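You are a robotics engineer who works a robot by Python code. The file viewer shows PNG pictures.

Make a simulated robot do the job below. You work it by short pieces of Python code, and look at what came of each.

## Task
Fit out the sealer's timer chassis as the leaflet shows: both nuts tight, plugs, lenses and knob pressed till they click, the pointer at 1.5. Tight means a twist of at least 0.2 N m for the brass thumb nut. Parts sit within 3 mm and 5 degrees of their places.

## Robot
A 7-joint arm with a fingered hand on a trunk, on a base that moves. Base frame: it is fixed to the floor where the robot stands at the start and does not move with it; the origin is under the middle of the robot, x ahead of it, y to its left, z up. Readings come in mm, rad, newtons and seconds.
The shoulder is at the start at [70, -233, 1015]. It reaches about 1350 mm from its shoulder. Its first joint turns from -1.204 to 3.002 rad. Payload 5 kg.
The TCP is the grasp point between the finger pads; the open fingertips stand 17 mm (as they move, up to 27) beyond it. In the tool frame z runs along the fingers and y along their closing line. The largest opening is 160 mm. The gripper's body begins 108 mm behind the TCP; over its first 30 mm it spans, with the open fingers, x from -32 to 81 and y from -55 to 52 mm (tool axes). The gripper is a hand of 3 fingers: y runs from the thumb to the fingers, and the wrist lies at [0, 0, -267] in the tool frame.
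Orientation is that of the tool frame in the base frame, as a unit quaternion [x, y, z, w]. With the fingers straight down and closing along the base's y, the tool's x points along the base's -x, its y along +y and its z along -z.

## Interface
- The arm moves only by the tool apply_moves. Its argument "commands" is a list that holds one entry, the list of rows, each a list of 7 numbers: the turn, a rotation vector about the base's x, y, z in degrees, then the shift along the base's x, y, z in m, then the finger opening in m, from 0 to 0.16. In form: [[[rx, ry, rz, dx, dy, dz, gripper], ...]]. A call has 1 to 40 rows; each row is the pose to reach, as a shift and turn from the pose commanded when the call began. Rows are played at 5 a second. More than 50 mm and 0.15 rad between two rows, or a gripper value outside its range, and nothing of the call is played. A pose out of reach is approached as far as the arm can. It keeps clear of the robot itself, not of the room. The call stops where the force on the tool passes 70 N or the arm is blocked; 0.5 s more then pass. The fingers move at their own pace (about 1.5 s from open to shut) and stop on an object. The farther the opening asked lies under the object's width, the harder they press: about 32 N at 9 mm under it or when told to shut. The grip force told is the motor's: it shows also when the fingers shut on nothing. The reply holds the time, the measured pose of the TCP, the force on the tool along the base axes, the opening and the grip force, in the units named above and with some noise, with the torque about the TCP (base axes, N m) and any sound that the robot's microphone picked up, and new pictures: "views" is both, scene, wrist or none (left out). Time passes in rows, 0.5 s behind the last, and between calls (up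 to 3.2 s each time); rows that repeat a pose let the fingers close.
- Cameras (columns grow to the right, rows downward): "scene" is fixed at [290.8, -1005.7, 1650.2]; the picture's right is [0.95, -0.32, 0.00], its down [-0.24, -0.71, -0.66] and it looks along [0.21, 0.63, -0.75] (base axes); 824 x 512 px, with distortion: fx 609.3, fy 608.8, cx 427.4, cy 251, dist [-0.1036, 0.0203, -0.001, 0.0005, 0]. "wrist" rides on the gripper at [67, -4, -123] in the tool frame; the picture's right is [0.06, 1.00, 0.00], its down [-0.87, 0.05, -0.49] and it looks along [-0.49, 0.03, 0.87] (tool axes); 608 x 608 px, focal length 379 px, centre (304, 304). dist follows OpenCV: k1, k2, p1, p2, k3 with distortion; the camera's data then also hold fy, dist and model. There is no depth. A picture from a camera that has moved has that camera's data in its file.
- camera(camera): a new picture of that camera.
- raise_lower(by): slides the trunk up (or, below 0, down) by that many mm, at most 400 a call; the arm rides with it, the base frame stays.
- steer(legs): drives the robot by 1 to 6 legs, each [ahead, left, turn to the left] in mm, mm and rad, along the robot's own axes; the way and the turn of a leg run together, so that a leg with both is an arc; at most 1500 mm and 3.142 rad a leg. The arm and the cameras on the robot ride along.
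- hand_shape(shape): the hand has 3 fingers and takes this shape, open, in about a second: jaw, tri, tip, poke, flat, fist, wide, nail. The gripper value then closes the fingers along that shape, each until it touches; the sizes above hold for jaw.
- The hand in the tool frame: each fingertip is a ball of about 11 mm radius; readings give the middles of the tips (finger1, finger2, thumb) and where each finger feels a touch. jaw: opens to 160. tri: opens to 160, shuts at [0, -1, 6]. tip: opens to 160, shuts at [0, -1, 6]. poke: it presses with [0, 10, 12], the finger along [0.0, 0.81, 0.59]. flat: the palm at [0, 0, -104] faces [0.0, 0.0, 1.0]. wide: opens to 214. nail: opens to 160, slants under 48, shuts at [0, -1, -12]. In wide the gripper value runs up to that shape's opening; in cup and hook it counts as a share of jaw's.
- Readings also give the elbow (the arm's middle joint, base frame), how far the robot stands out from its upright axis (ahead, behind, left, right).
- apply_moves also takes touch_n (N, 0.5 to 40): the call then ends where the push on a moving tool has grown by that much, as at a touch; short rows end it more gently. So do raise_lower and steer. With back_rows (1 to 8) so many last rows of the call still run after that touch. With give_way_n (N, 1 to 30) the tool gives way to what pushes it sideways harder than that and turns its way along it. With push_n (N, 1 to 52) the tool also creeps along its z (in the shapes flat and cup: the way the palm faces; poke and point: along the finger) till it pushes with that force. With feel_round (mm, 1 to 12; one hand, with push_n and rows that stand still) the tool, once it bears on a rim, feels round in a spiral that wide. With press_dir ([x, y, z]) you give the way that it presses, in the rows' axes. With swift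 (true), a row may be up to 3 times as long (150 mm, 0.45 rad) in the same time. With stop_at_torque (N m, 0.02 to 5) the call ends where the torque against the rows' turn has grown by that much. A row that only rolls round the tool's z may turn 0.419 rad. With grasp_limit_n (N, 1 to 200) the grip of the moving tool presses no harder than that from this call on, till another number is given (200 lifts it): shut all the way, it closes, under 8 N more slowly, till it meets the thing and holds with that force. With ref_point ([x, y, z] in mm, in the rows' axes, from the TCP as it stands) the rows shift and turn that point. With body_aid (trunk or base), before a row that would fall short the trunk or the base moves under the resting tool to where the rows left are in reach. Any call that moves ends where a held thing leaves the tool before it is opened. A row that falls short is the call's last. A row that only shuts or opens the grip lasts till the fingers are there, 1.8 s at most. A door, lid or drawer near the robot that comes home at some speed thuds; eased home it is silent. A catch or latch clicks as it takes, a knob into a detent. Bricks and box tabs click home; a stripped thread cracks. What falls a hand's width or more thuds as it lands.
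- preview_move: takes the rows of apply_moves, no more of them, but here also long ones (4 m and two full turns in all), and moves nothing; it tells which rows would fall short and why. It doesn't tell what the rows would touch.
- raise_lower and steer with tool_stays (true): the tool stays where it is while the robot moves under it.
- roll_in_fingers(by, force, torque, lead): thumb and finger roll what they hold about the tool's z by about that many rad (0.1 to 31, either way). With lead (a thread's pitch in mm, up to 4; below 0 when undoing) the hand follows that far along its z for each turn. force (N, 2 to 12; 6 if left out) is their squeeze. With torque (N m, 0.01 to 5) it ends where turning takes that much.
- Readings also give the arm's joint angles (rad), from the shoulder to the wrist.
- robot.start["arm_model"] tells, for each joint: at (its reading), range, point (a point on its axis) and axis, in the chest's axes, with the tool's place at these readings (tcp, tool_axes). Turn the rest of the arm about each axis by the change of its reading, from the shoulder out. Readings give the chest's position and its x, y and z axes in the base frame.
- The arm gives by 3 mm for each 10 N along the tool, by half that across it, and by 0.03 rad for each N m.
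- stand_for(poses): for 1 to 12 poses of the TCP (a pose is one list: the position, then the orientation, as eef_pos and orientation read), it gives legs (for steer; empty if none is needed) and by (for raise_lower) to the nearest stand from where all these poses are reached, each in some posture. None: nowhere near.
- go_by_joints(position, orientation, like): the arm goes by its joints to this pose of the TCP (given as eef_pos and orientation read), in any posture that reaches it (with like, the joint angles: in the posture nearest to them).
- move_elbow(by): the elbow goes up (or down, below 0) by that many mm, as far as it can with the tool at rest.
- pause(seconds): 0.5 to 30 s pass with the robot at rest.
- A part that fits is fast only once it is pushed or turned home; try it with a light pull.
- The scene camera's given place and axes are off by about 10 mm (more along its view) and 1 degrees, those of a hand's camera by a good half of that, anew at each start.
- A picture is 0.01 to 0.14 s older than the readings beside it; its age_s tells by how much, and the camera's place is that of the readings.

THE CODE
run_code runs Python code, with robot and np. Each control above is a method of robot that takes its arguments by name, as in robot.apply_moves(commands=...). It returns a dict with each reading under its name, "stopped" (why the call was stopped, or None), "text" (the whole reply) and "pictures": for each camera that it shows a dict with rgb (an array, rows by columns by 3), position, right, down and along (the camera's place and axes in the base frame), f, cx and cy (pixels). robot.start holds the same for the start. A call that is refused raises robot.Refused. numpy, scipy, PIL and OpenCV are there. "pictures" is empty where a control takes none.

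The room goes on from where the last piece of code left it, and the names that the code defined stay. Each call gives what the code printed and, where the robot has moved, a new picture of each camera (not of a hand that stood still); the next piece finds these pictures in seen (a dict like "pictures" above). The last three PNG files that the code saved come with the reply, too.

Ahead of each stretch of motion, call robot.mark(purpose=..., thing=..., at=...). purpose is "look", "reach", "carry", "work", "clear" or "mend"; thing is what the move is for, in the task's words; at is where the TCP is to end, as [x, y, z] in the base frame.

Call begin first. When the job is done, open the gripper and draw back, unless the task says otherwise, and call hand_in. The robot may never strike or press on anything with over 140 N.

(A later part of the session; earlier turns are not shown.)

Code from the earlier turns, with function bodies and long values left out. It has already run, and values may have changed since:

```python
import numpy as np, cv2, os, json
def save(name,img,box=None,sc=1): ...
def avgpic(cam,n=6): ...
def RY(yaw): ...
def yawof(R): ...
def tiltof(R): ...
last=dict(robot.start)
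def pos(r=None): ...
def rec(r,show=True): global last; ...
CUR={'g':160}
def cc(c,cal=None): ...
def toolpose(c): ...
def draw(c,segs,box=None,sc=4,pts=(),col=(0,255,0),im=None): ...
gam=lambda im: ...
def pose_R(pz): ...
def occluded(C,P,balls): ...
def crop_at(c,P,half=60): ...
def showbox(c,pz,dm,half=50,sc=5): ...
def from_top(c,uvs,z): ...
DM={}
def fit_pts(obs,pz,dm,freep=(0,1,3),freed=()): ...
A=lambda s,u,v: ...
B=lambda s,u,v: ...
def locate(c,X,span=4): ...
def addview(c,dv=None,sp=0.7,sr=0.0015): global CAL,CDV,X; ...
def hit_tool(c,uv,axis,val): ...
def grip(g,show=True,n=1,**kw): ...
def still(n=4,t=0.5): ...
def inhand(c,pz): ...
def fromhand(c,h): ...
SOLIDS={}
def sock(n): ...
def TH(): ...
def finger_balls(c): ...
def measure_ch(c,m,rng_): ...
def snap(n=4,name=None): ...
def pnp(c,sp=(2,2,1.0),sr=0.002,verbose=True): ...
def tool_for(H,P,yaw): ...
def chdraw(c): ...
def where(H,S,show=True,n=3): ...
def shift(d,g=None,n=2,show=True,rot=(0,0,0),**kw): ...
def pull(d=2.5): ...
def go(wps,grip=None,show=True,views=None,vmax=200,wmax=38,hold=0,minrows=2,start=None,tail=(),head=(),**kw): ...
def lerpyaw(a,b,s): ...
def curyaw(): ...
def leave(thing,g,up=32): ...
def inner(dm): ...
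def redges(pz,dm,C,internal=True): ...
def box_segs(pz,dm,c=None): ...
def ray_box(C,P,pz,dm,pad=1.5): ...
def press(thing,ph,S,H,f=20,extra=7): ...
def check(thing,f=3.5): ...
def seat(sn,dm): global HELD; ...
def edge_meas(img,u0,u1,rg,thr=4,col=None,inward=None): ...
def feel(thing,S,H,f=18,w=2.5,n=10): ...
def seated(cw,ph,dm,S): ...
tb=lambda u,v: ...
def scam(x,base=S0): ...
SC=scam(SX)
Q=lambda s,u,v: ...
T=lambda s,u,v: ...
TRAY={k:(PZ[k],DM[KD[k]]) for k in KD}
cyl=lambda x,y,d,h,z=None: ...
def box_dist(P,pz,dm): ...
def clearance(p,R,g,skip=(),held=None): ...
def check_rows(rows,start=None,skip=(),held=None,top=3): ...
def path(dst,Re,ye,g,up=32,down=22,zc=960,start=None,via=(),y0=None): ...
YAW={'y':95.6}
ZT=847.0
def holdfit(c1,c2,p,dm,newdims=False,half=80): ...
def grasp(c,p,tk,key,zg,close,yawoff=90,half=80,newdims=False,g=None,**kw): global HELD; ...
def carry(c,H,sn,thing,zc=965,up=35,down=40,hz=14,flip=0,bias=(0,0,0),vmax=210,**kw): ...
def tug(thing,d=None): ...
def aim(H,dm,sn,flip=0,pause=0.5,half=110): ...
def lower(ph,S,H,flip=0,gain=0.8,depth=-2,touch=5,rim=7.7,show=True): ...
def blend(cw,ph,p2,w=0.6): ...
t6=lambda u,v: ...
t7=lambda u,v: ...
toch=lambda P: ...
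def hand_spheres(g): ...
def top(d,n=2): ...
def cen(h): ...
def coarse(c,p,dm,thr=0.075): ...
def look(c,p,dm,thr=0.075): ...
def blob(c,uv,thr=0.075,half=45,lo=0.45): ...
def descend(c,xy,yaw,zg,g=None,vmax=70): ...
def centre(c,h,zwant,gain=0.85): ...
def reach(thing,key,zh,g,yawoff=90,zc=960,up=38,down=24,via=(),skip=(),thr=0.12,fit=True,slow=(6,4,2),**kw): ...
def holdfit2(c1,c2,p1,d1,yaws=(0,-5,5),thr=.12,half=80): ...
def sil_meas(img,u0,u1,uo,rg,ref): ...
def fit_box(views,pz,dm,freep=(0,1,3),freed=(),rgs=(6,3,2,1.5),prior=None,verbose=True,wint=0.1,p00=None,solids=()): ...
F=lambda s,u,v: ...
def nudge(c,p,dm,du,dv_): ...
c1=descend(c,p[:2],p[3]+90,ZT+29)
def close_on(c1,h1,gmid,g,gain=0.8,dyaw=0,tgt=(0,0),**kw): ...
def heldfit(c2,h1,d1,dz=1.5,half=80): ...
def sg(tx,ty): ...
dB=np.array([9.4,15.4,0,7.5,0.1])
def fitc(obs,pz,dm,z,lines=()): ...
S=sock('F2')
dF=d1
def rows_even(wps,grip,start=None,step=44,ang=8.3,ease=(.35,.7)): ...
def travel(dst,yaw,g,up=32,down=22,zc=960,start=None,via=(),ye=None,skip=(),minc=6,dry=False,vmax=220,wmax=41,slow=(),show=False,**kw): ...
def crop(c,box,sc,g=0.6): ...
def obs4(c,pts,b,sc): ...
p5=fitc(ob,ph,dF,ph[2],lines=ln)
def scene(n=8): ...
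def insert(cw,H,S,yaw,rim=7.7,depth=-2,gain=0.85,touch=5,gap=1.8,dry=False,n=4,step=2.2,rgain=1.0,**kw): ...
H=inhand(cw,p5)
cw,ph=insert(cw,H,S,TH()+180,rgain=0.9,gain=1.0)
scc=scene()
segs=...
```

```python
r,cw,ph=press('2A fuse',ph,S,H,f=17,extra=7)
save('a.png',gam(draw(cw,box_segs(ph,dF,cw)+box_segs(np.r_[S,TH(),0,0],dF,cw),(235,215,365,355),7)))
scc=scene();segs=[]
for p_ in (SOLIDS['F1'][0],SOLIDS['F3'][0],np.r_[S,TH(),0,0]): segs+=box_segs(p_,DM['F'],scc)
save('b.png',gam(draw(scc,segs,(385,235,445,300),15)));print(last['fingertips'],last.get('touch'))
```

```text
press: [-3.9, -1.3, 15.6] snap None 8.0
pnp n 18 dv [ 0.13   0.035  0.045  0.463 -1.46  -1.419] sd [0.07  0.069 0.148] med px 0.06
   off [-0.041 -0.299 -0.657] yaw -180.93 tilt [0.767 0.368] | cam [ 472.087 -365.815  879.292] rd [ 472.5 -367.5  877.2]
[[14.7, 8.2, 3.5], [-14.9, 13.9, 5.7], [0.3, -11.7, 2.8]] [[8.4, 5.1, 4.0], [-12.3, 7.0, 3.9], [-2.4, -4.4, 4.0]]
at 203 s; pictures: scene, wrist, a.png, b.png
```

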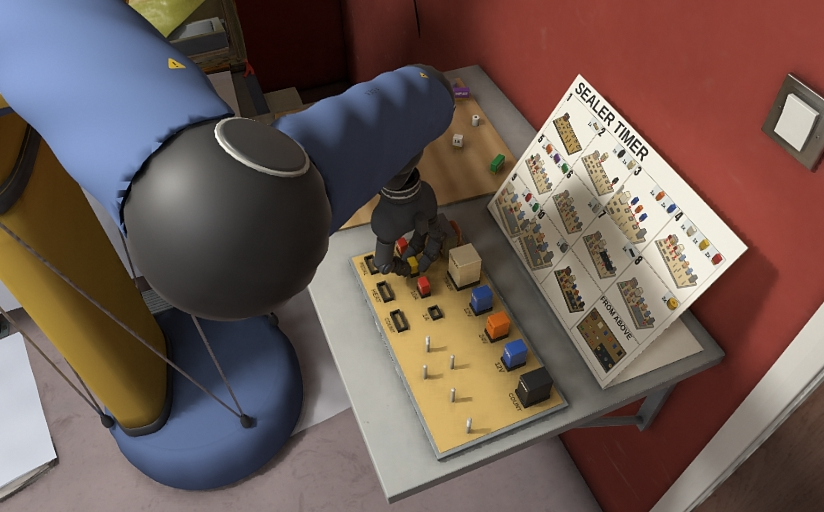

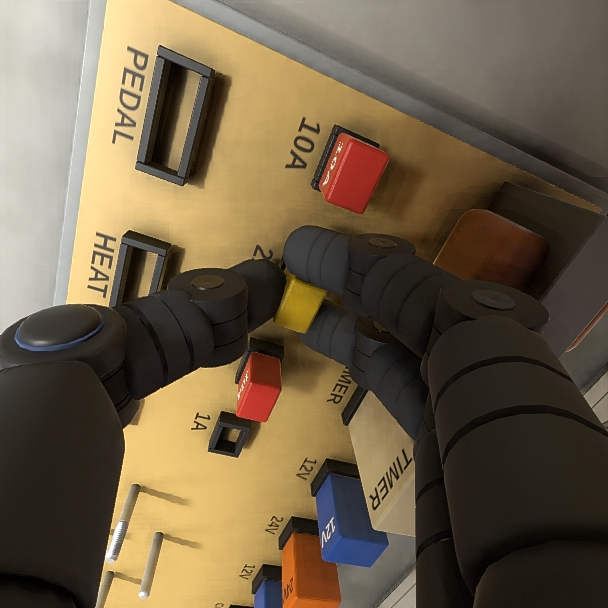

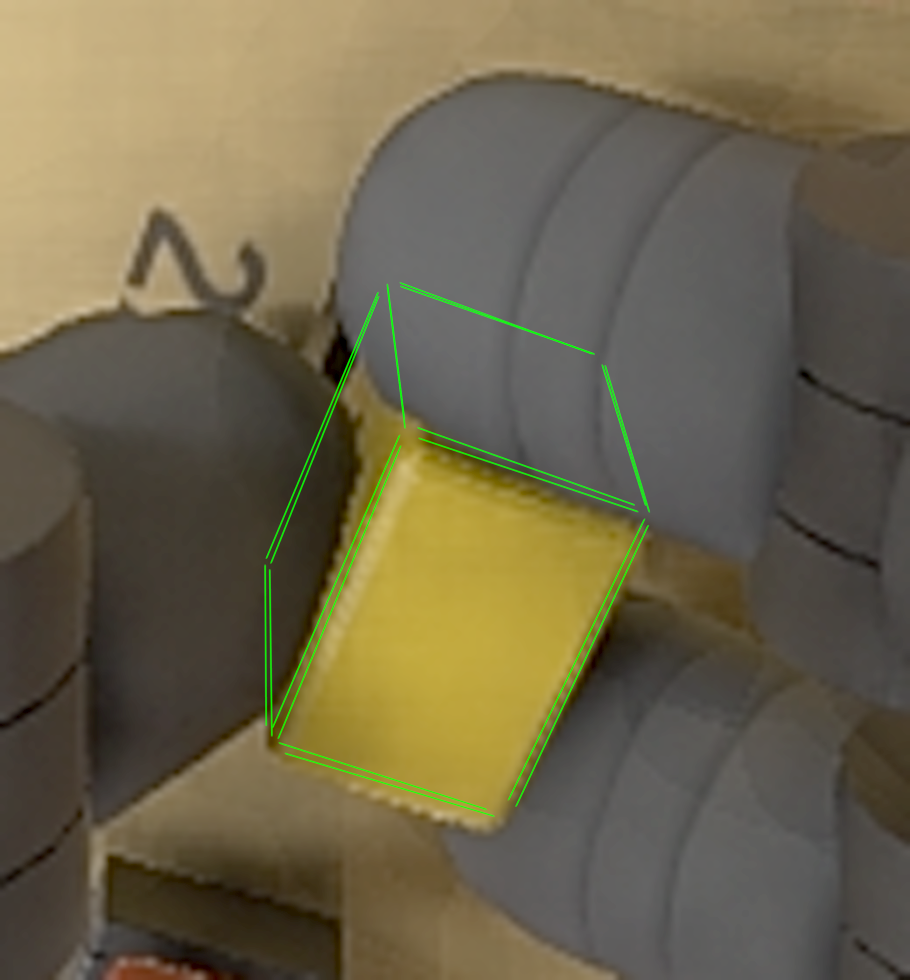

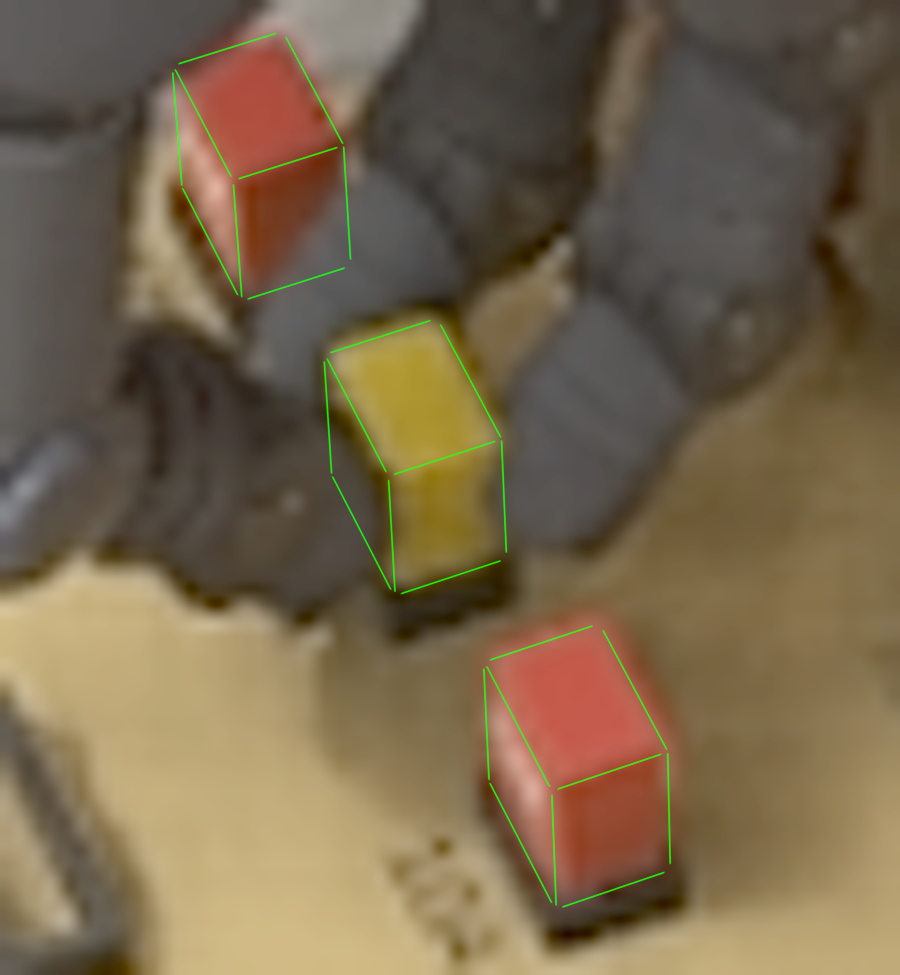

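```python
tug('2A fuse')
seat('F2',DM['F'])
p=TRAY['1A'][0].copy();p[2]=ZT
p,_=fit_box([c1],nudge(c1,p,DM['F'],0,0),DM['F'],rgs=(9,6,3,2,1.5));save('a.png',showbox(c1,p,DM['F'],60,6))
cl=lambda *a,**k:[(k_,round(float(v),1)) for k_,v in sorted(clearance(*a,**k).items(),key=lambda kv:kv[1])[:3]]
print('grasp',cl(np.r_[p[:2],ZT+29],RY(p[3]-90),26,skip=('t_1A',)))
for yw in (TH()-90,TH()-70,TH()-110,TH()+90): print(yw,cl(sock('F4')+[0,0,26],RY(yw),20))
print('here',cl(*toolpose(snap()),20,skip=('c_F2',)))
```

```text
pull: force [-1.69, 2.23, -7.75] [-3.3, 1.0, -6.5] dz 2.0 None None
pose [672.01 -68.95 847.    53.26   0.     0.  ] dims  n 30 med 0.31 sd [0.07 0.06 0.35]
grasp [('t_sp1', 30.1), ('t_PEDAL', 76.2), ('t_HEAT', 107.0)]
-85.8859454234161 [('c_TIMER', 1.2), ('c_V1', 2.9), ('c_F3', 16.1)]
-65.8859454234161 [('c_TIMER', -2.7), ('c_V1', 3.4), ('c_F3', 7.5)]
-105.8859454234161 [('c_V1', 1.9), ('c_TIMER', 18.1), ('c_F3', 21.5)]
94.1140545765839 [('c_V1', 8.4), ('c_TIMER', 15.8), ('c_F3', 16.0)]
here [('c_coil', 6.8), ('c_F1', 7.0), ('c_trafo', 9.2)]
at 204 s; pictures: scene, wrist, a.png
```

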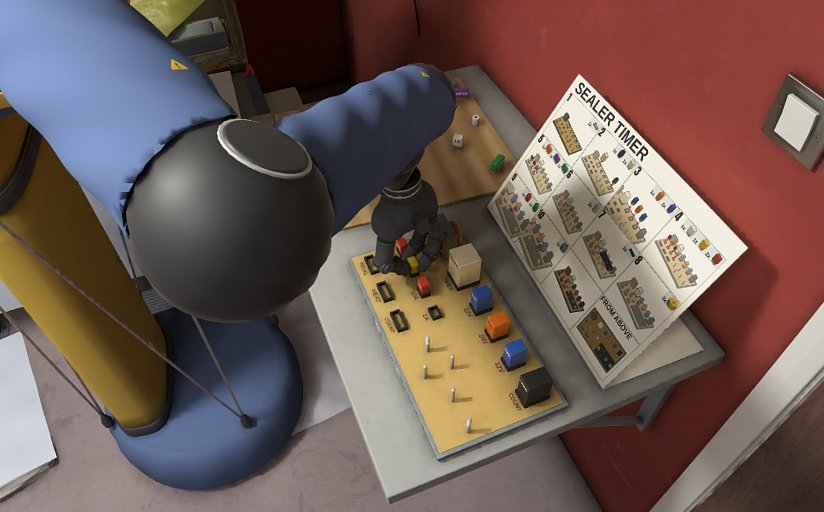

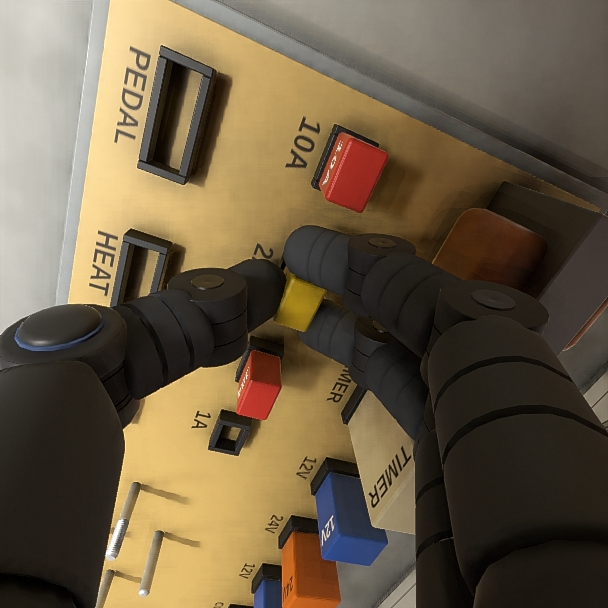

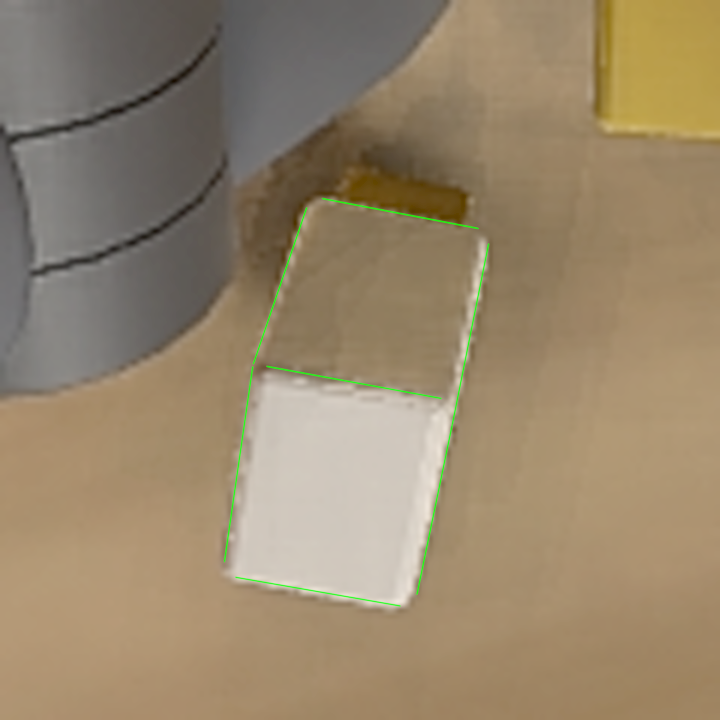

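```python
TRAY['1A']=(p,DM['F'])
leave('2A fuse',20)
c,p=reach('1A fuse','1A',ZT+62,26,yawoff=-96,zc=955,up=40,slow=(6,4,3,2),fit=False,minc=2,skip=('c_F2',))
p,_=fit_box([c],p,DM['F'],rgs=(9,6,3,2,1.5));save('a.png',showbox(c,p,DM['F'],60,6));print(toolpose(c)[0])
```

```text
16 rows [('c_F1', 5.1), ('c_coil', 7.6), ('c_trafo', 10.4)] every row is in reach
[1.44, 0.384, -1.899, 1.649, -1.204, -0.159, 1.939] 25.2
pose [671.74 -69.08 847.    50.33   0.     0.  ] dims  n 26 med 0.19 sd [0.06 0.06 0.47]
[672.853 -70.926 911.211]
at 210 s; pictures: scene, wrist, a.png
```

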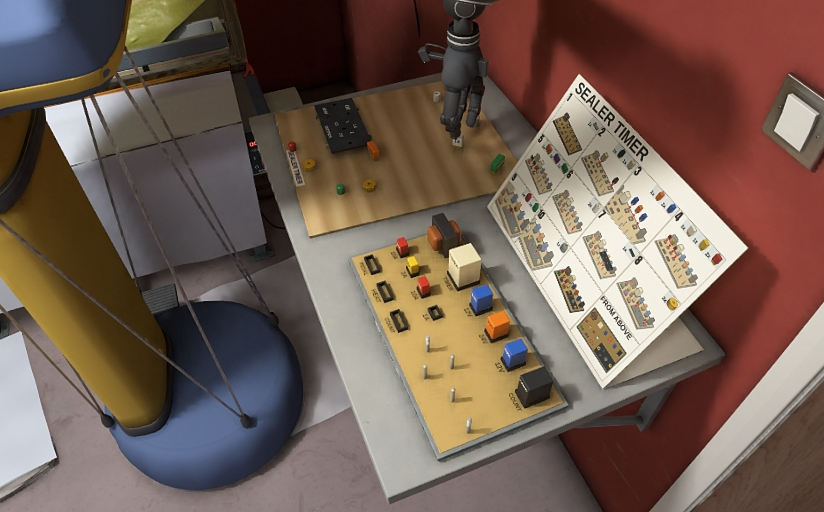

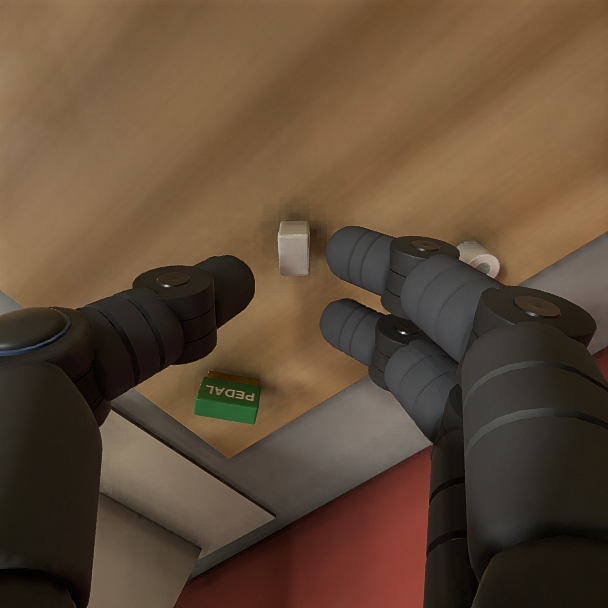

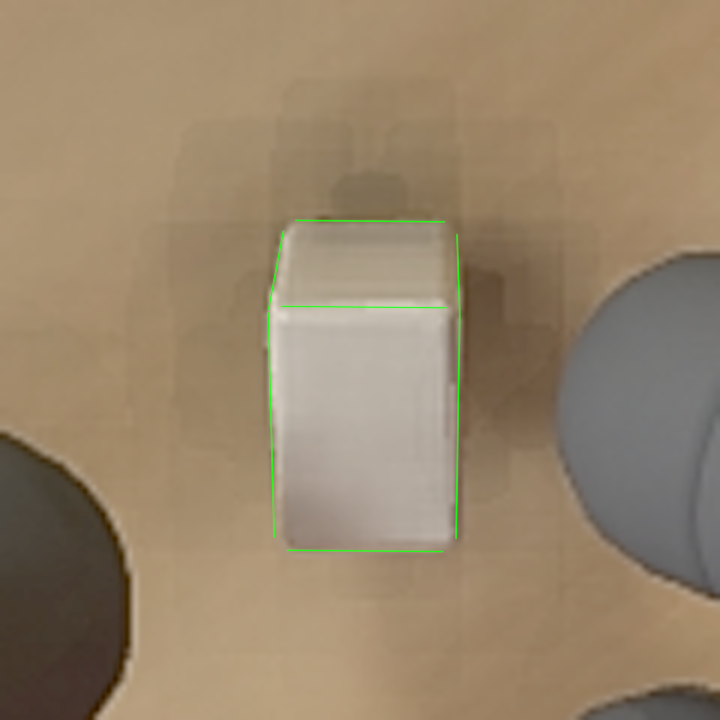

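```python
cT1=c;yw=p[3]-95
xy=p[:2]-RY(yw).apply([1.0,0,0])[:2]
c1=descend(c,xy,yw,ZT+28.5)
p1,d1,h1=holdfit(c1,None,p,DM['F']);print(h1[0],h1[1].as_euler('xyz',degrees=True),last['fingertips'])
save('a.png',showbox(c1,p1,d1,80,6))
```

```text
pose [672.91 -70.37 847.    51.81   0.     0.  ] dims [14.   20.    7.5  28.9   1.    0.09] n 33 med 0.11 sd [0.04 0.04 0.29 0.03]
[ 0.402 -1.761 29.7  ] [179.985  -0.177  83.689] [[15.2, 22.9, 6.8], [-15.8, 22.9, 6.2], [0.1, -25.4, 4.5]]
at 211 s; pictures: scene, wrist, a.png
```

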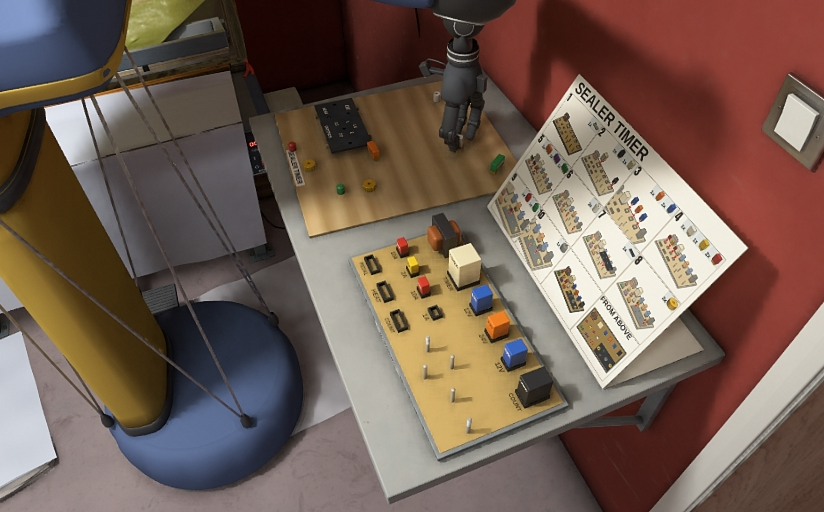

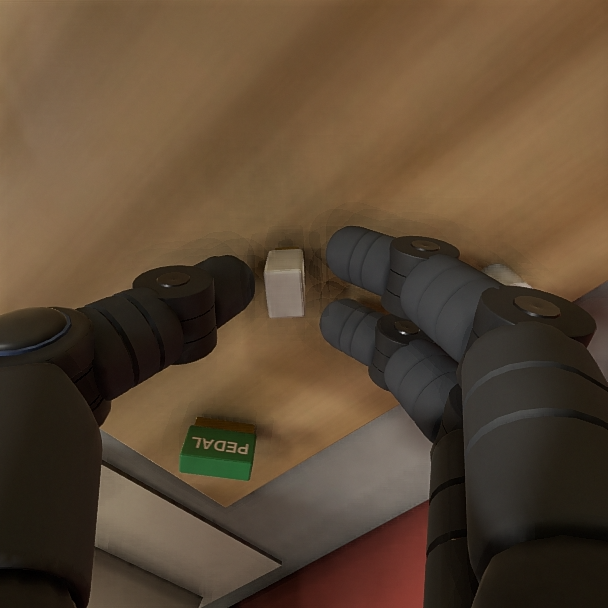

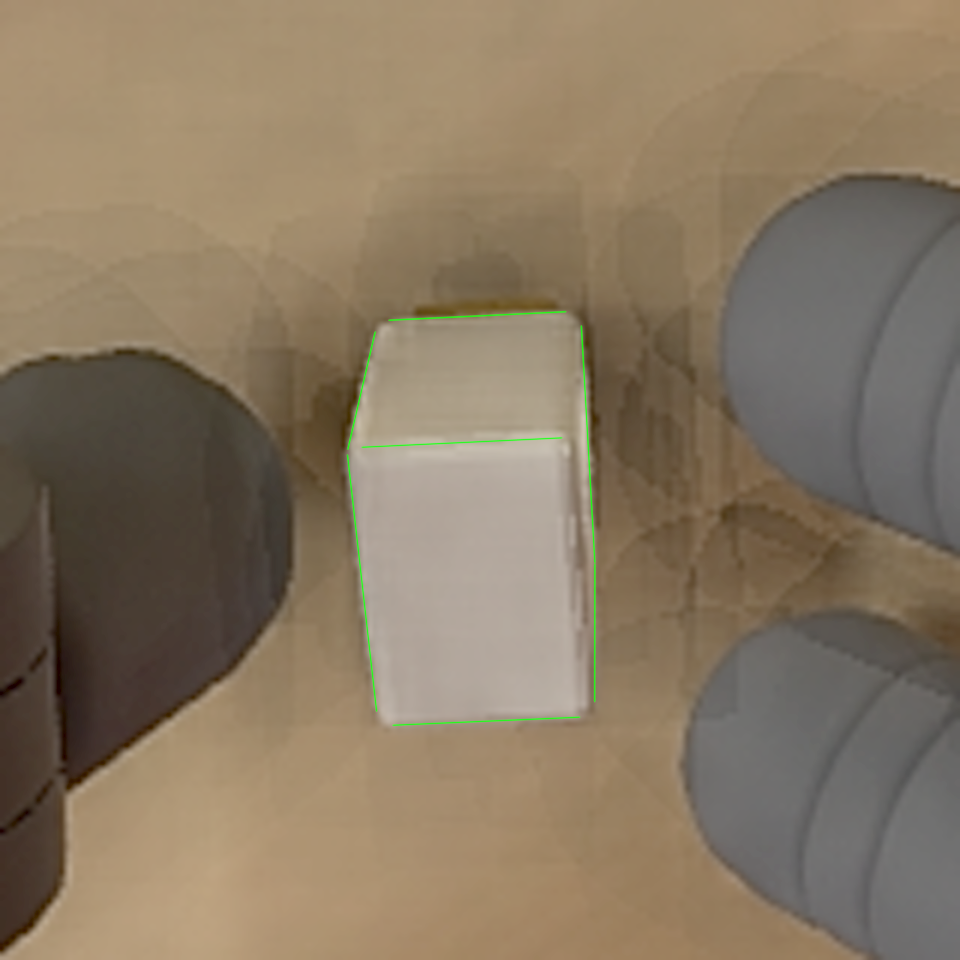

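```python
def close_on(c1,h1,gmid,g,gain=0.8,dyaw=0,tgt=(0,0),z=None,**kw):
    d=toolpose(c1)[1].apply([(h1[0][0]-tgt[0])*gain,(h1[0][1]-tgt[1])*gain,0 if z is None else h1[0][2]-z]);g0=CUR['g']
    rows=[[0,0,dyaw*s,*[float(v) for v in d*s/1000],gg/1000] for s,gg in((.55,(g0+gmid)/2),(1,gmid),(1,g),(1,g))]
    r=robot.apply_moves(commands=[rows],**kw);CUR['g']=g;YAW['y']+=dyaw;rec(r,False)
    print('close:',r['grip_width'],r['grip_force'],r['contact_force'],r['fingertips'],r.get('touch'),r['stopped']);return snap(8)
c2=close_on(c1,h1,20,5,tgt=(1.0,0.3),z=28.5)
save('a.png',crop(c2,(245,225,345,340),9))
H=heldfit(c2,h1,d1,dz=2.5)
```

```text
close: 9.2 18.4 [-0.1, 0.0, 0.4] [[15.6, 14.9, 7.1], [-14.3, 9.3, 4.1], [-0.5, -12.3, 3.3]] [[13.3, 7.7, 5.3], [-8.0, 7.6, 3.6], [3.1, -4.0, 4.2]] None
pose [673.5  -67.63 846.01  61.68  -0.53   5.11] dims  n 17 med 0.14 sd [0.31 0.22 0.77 0.44 0.99 0.4 ]
in hand [-0.112  2.243 27.849] [179.531  -5.305  73.663]
at 213 s; pictures: scene, wrist, a.png, b.png
```

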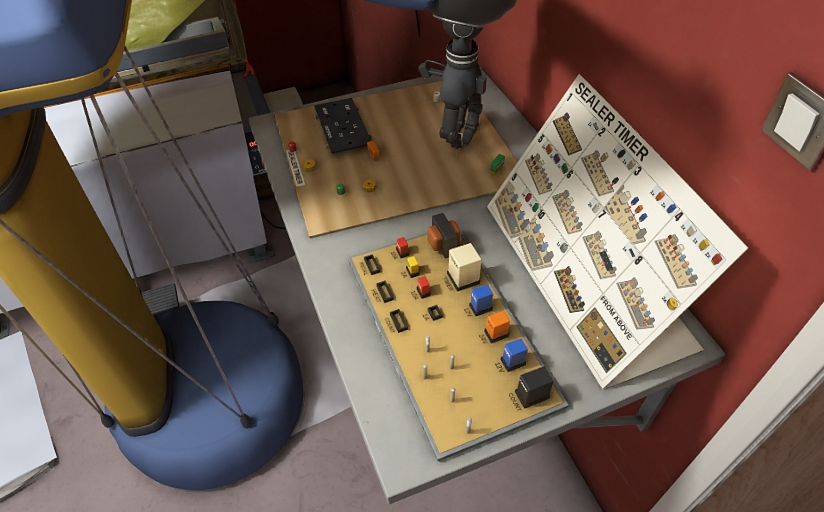

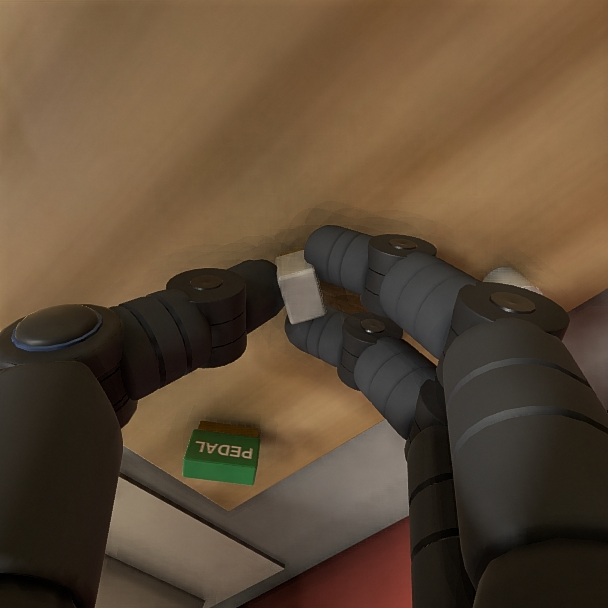

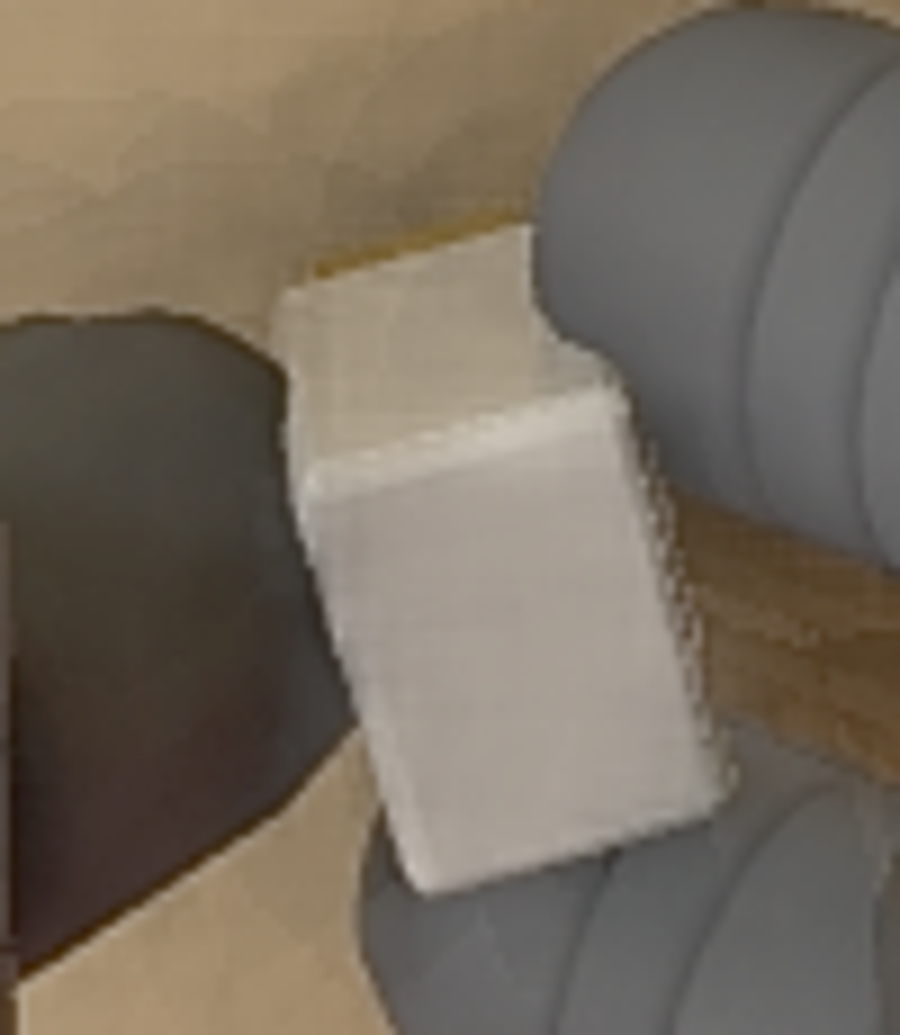

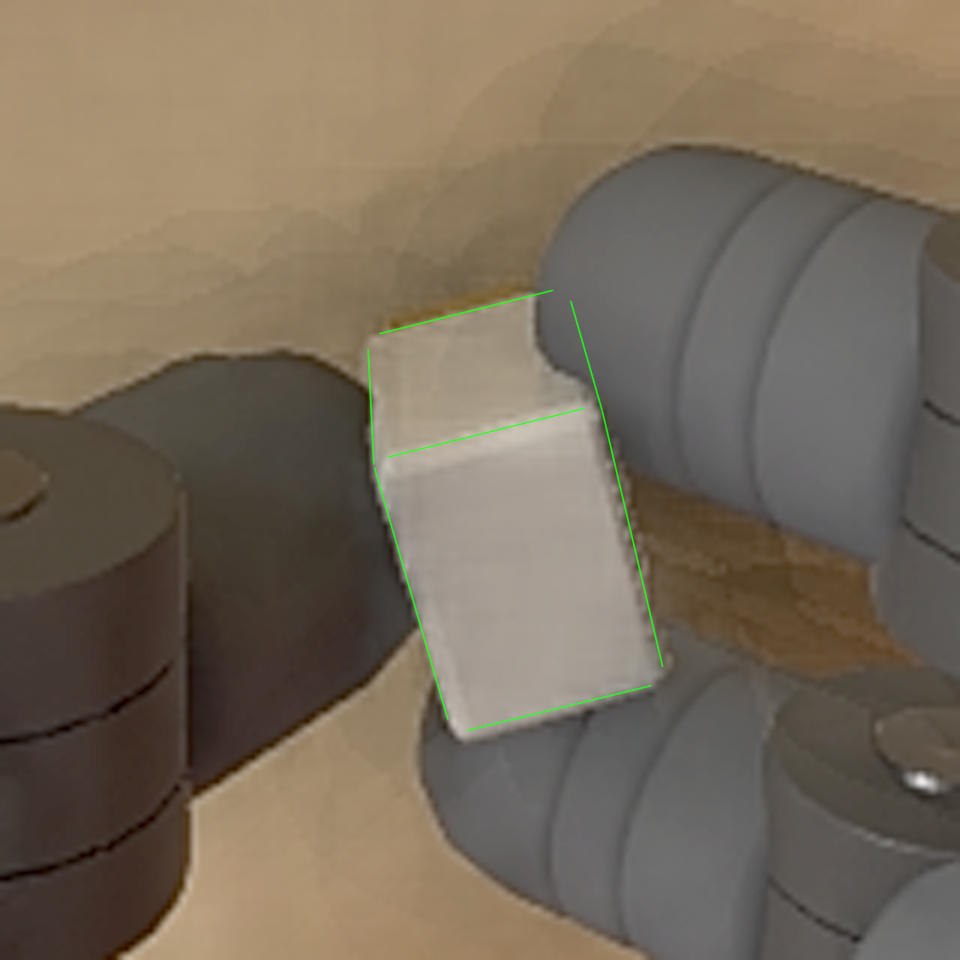

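```python
print(toolpose(c2)[0],pos())
pq=fromhand(c2,H);ray=cc(c2)['position']-pq[:3]-[0,0,20];pq[:3]+=ray/ray[2]*(ZT+1.0-pq[2])
pq,_=fit_box([c2],pq,d1,freep=(0,1,2,3,4,5),rgs=(2,1.5),prior=[3,3,.6,3,3,3]);H=inhand(c2,pq);print(H[0],H[1].as_euler('xyz',degrees=True))
S=sock('F4');tp,tR=tool_for(H,S,TH());print(yawof(tR),tiltof(tR),cl(tp,tR,9),cl(tp,tR,20))
HELD=(H,d1[:4]);TRAY.pop('1A');dF=d1
r=carry(c2,H,'F4','1A fuse',zc=965,up=35,down=50,hz=15,slow=(7,5,3,2),minc=4,dry=True)
```

```text
[671.776 -69.213 873.851] [673.4 -71.4 874.8]
pose [673.31 -66.98 847.22  64.25  -0.38   3.97] dims  n 16 med 0.13 sd [0.38 0.39 0.53 0.59 1.85 0.63]
[ 0.479  2.567 26.64 ] [179.691  -4.157  71.095]
-104.802200658278 [4.121 0.605] [('c_V1', 12.9), ('c_TIMER', 18.8), ('c_F3', 18.9)] [('c_V1', 9.2), ('c_TIMER', 18.7), ('c_F3', 22.4)]
19 rows [('c_F3', 18.9), ('c_TIMER', 20.7), ('c_V1', 20.9)] every row is in reach
Traceback (most recent call last):
  File "code120", line 7, in <module>
    r=carry(c2,H,'F4','1A fuse',zc=965,up=35,down=50,hz=15,slow=(7,5,3,2),minc=4,dry=True)
  File "code63", line 56, in carry
    if r and (r['stopped'] or 'heard' in r): print(r['text'])
       ^
ValueError: The truth value of an array with more than one element is ambiguous. Use a.any() or a.all()
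at 213 s; pictures: scene, wrist
```

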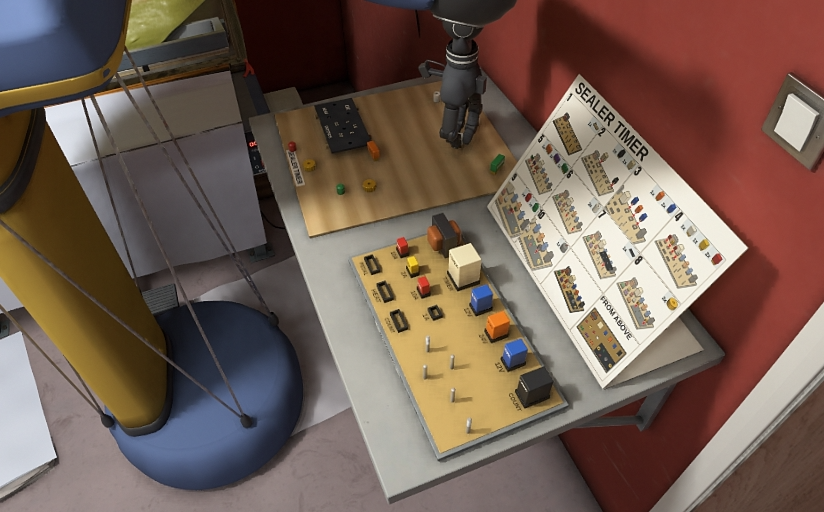

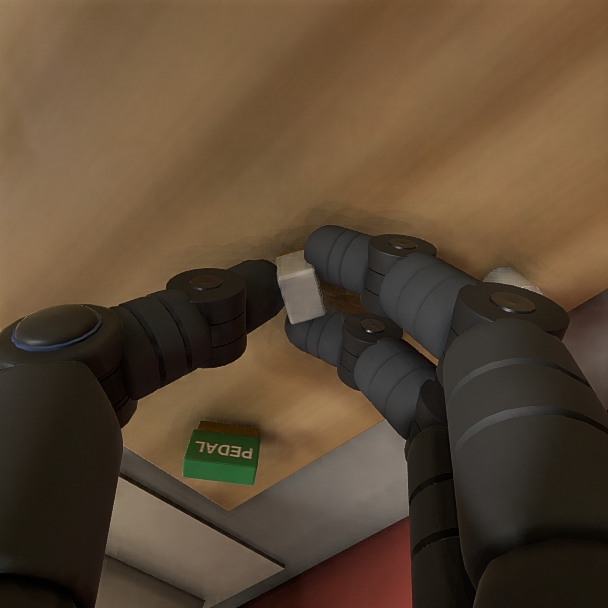

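```python
r=carry(c2,H,'F4','1A fuse',zc=965,up=35,down=50,hz=15,slow=(7,5,3,2),minc=4,vmax=190)
c=still(8);cw,dv=pnp(c);ph=fromhand(cw,H);print('off',ph[:3]-S,ph[3:],last['fingertips'],last['grip_width'],last['joint angles'])
p6,_=fit_box([cw],ph,dF,freep=(0,1,2,3,4,5),rgs=(4,2,1.5),prior=[3,3,.6,4,3,3]);print(p6[:3]-S,p6[3]-TH())
save('a.png',np.hstack([crop(c2,(255,235,345,340),9),gam(draw(cw,box_segs(p6,dF,cw)+box_segs(p6,dB,cw),(255,235,345,340),9))]))
scc=scene();segs=[]
for p_ in (SOLIDS['F3'][0],p6): segs+=box_segs(p_,DM['F'],scc)
save('b.png',gam(draw(scc,segs+box_segs(p6,dB,scc),(405,268,465,333),15)))
```

```text
21 rows [('c_F3', 18.9), ('c_TIMER', 20.7), ('c_V1', 20.9)] every row is in reach
pnp n 16 dv [ 0.067 -0.001  0.163  0.483 -1.402 -0.513] sd [0.156 0.09  0.205] med px 0.07
off [ 0.654 -2.473 16.392] [4.525 0.189 0.166] [[15.5, 14.2, 5.8], [-15.5, 12.3, 6.8], [0.1, -13.4, 3.7]] 7.1 [1.342, 1.203, -1.908, 2.032, -1.038, -0.351, 2.513]
pose [ 483.74 -464.15  869.38    5.64    3.44    0.11] dims  n 25 med 0.08 sd [0.23 0.17 0.49 0.39 0.77 0.55]
[ 0.049 -0.922 16.657] 1.5307444678166462
at 218 s; pictures: scene, wrist, a.png, b.png
```

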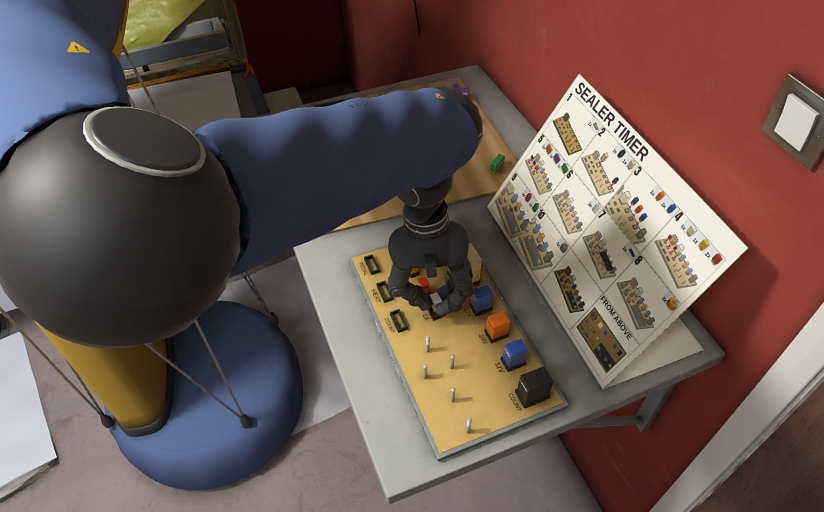

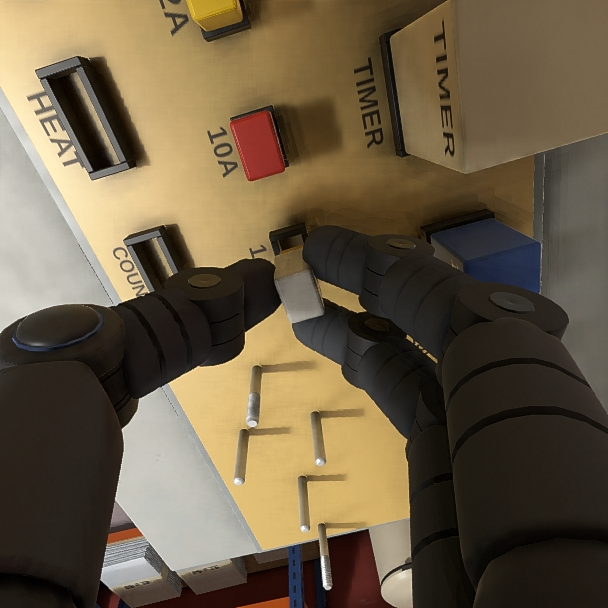

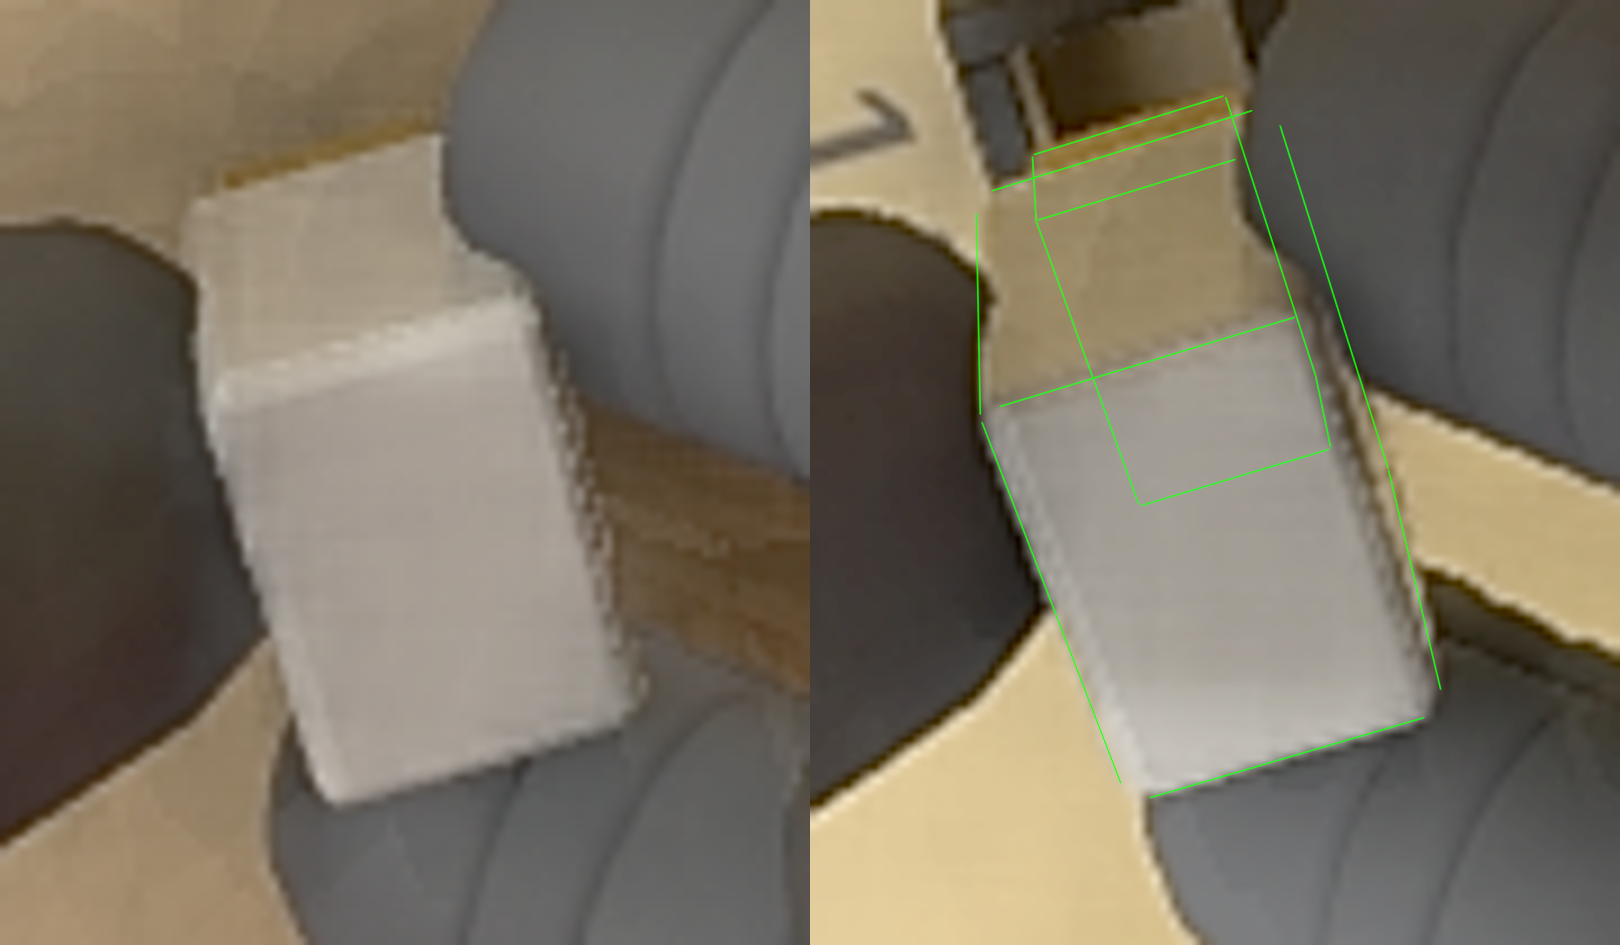

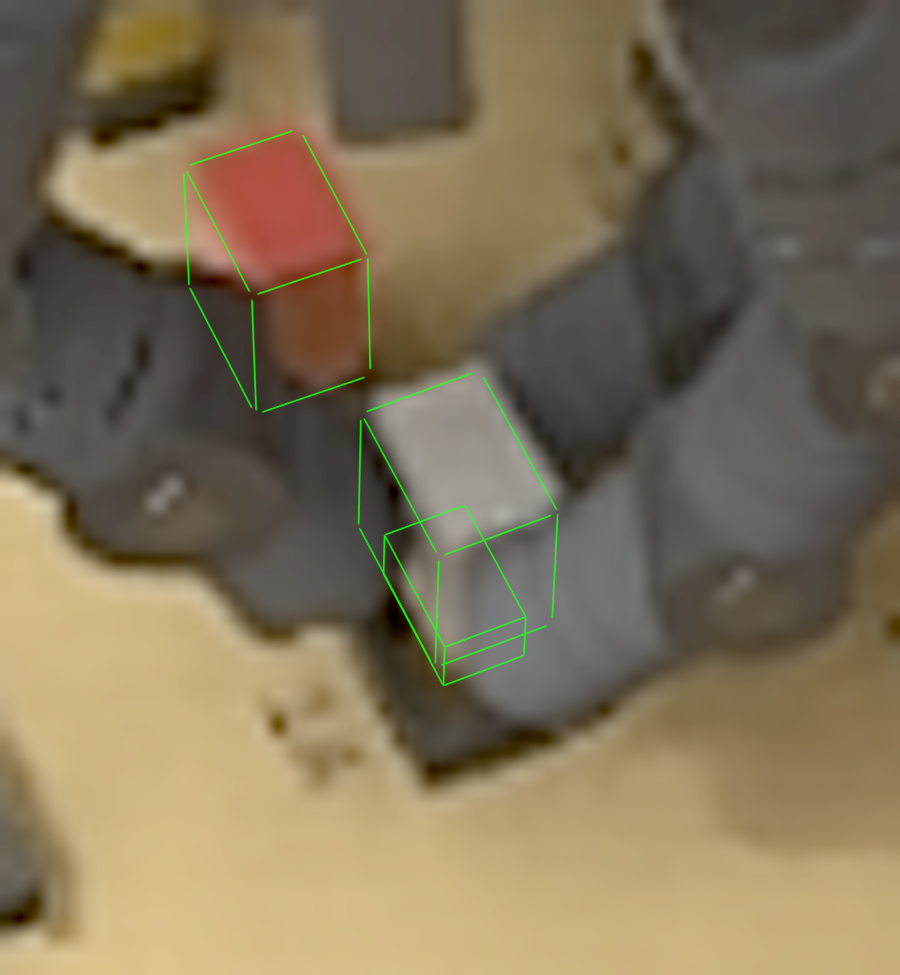

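```python
vF4=cw
H=inhand(cw,p6);HELD=(H,dF[:4])
cw,ph=insert(cw,H,S,TH(),rgain=0.9,gain=0.95)
p7,_=fit_box([cw],ph,dF,freep=(0,1,2,3,4,5),rgs=(3,2,1.5),prior=[3,3,.6,4,3,3]);print(p7[:3]-S,p7[3]-TH(),last['grip_force'])
save('a.png',gam(draw(cw,box_segs(p7,dF,cw)+box_segs(p7,dB,cw),(235,215,365,355),7)))
```

```text
turn [-3.1 -0.4 -1.4] shift [-0.2  2.5 -7.1] [('c_V1', 13.2), ('c_TIMER', 17.8), ('c_F3', 18.7)]
insert: [-0.7, 1.9, 1.1] [0.06, 0.03, 0.02] None stopped in row 8:  6.9
pnp n 14 dv [ 0.009 -0.013  0.055 -0.692  0.268 -0.35 ] sd [0.121 0.065 0.123] med px 0.05
   off [-0.505  0.612  5.116] yaw 0.03 tilt [0.36  0.201] | cam [ 479.941 -463.123  884.361] rd [ 480.8 -462.3  884.5]
pose [ 484.29 -461.75  858.4     4.06    1.39   -2.91] dims  n 21 med 0.12 sd [0.21 0.19 0.46 0.36 0.83 0.51]
[0.6   1.472 5.677] -0.05455396211094232 8.8
at 220 s; pictures: scene, wrist, a.png
```

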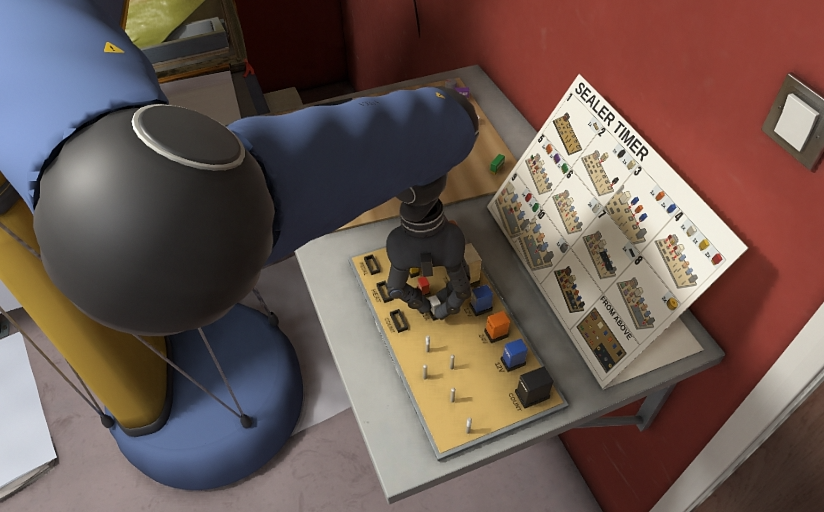

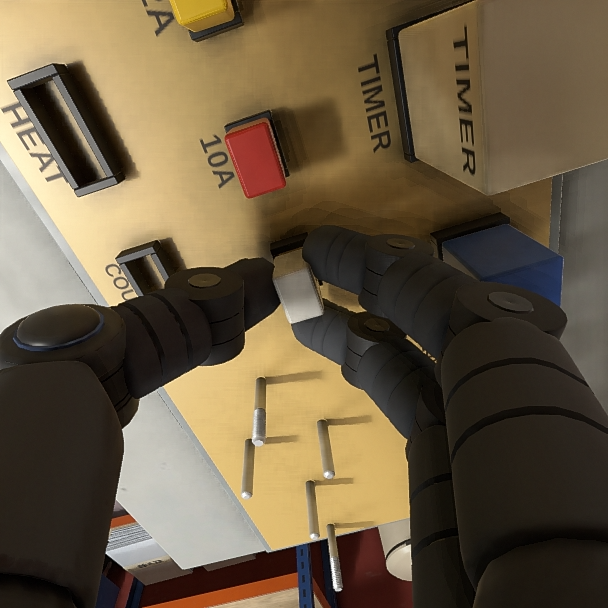

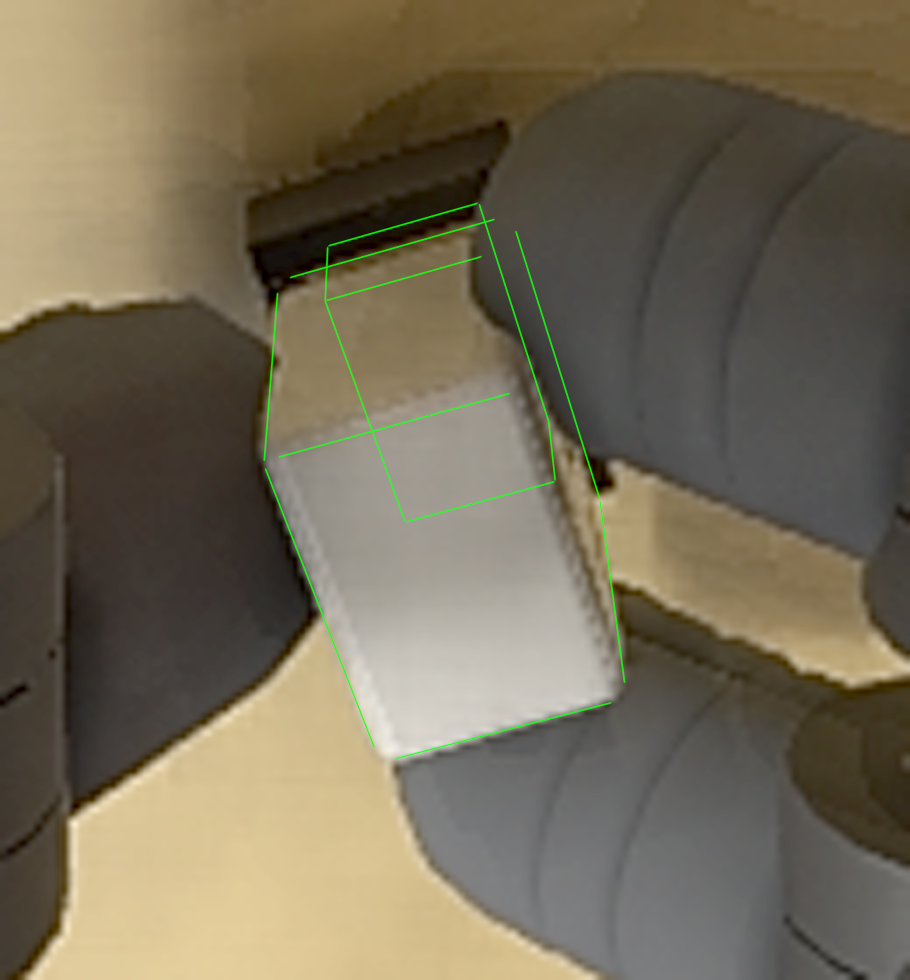

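```python
CUR['g']=1
r,cw,ph=press('1A fuse',ph,S,H,f=17,extra=7.5)
print(last['grip_force'],last['fingertips'],last.get('touch'))
save('a.png',gam(draw(cw,box_segs(np.r_[S,TH(),0,0],dF,cw),(235,215,365,355),7)))
```

```text
press: [0.7, 2.1, 3.3] snap stopped in row 5: the force on the tool changed by as much as was asked; the commanded pose now lies on the row's line, as far along as the tool got 6.6
pnp n 13 dv [ 0.083 -0.047  0.051 -0.846  0.056 -1.465] sd [0.109 0.059 0.133] med px 0.06
   off [-1.081  0.353 -1.257] yaw 0.05 tilt [0.402 0.19 ] | cam [ 479.518 -463.19   879.102] rd [ 478.5 -462.7  876.8]
31.9 [[15.5, 14.2, 5.8], [-15.0, 8.2, 4.1], [0.4, -10.8, 3.1]] [[13.3, 8.1, 5.2], [-8.3, 5.9, 4.5], [3.5, -4.2, 3.5]]
at 222 s; pictures: scene, wrist, a.png
```

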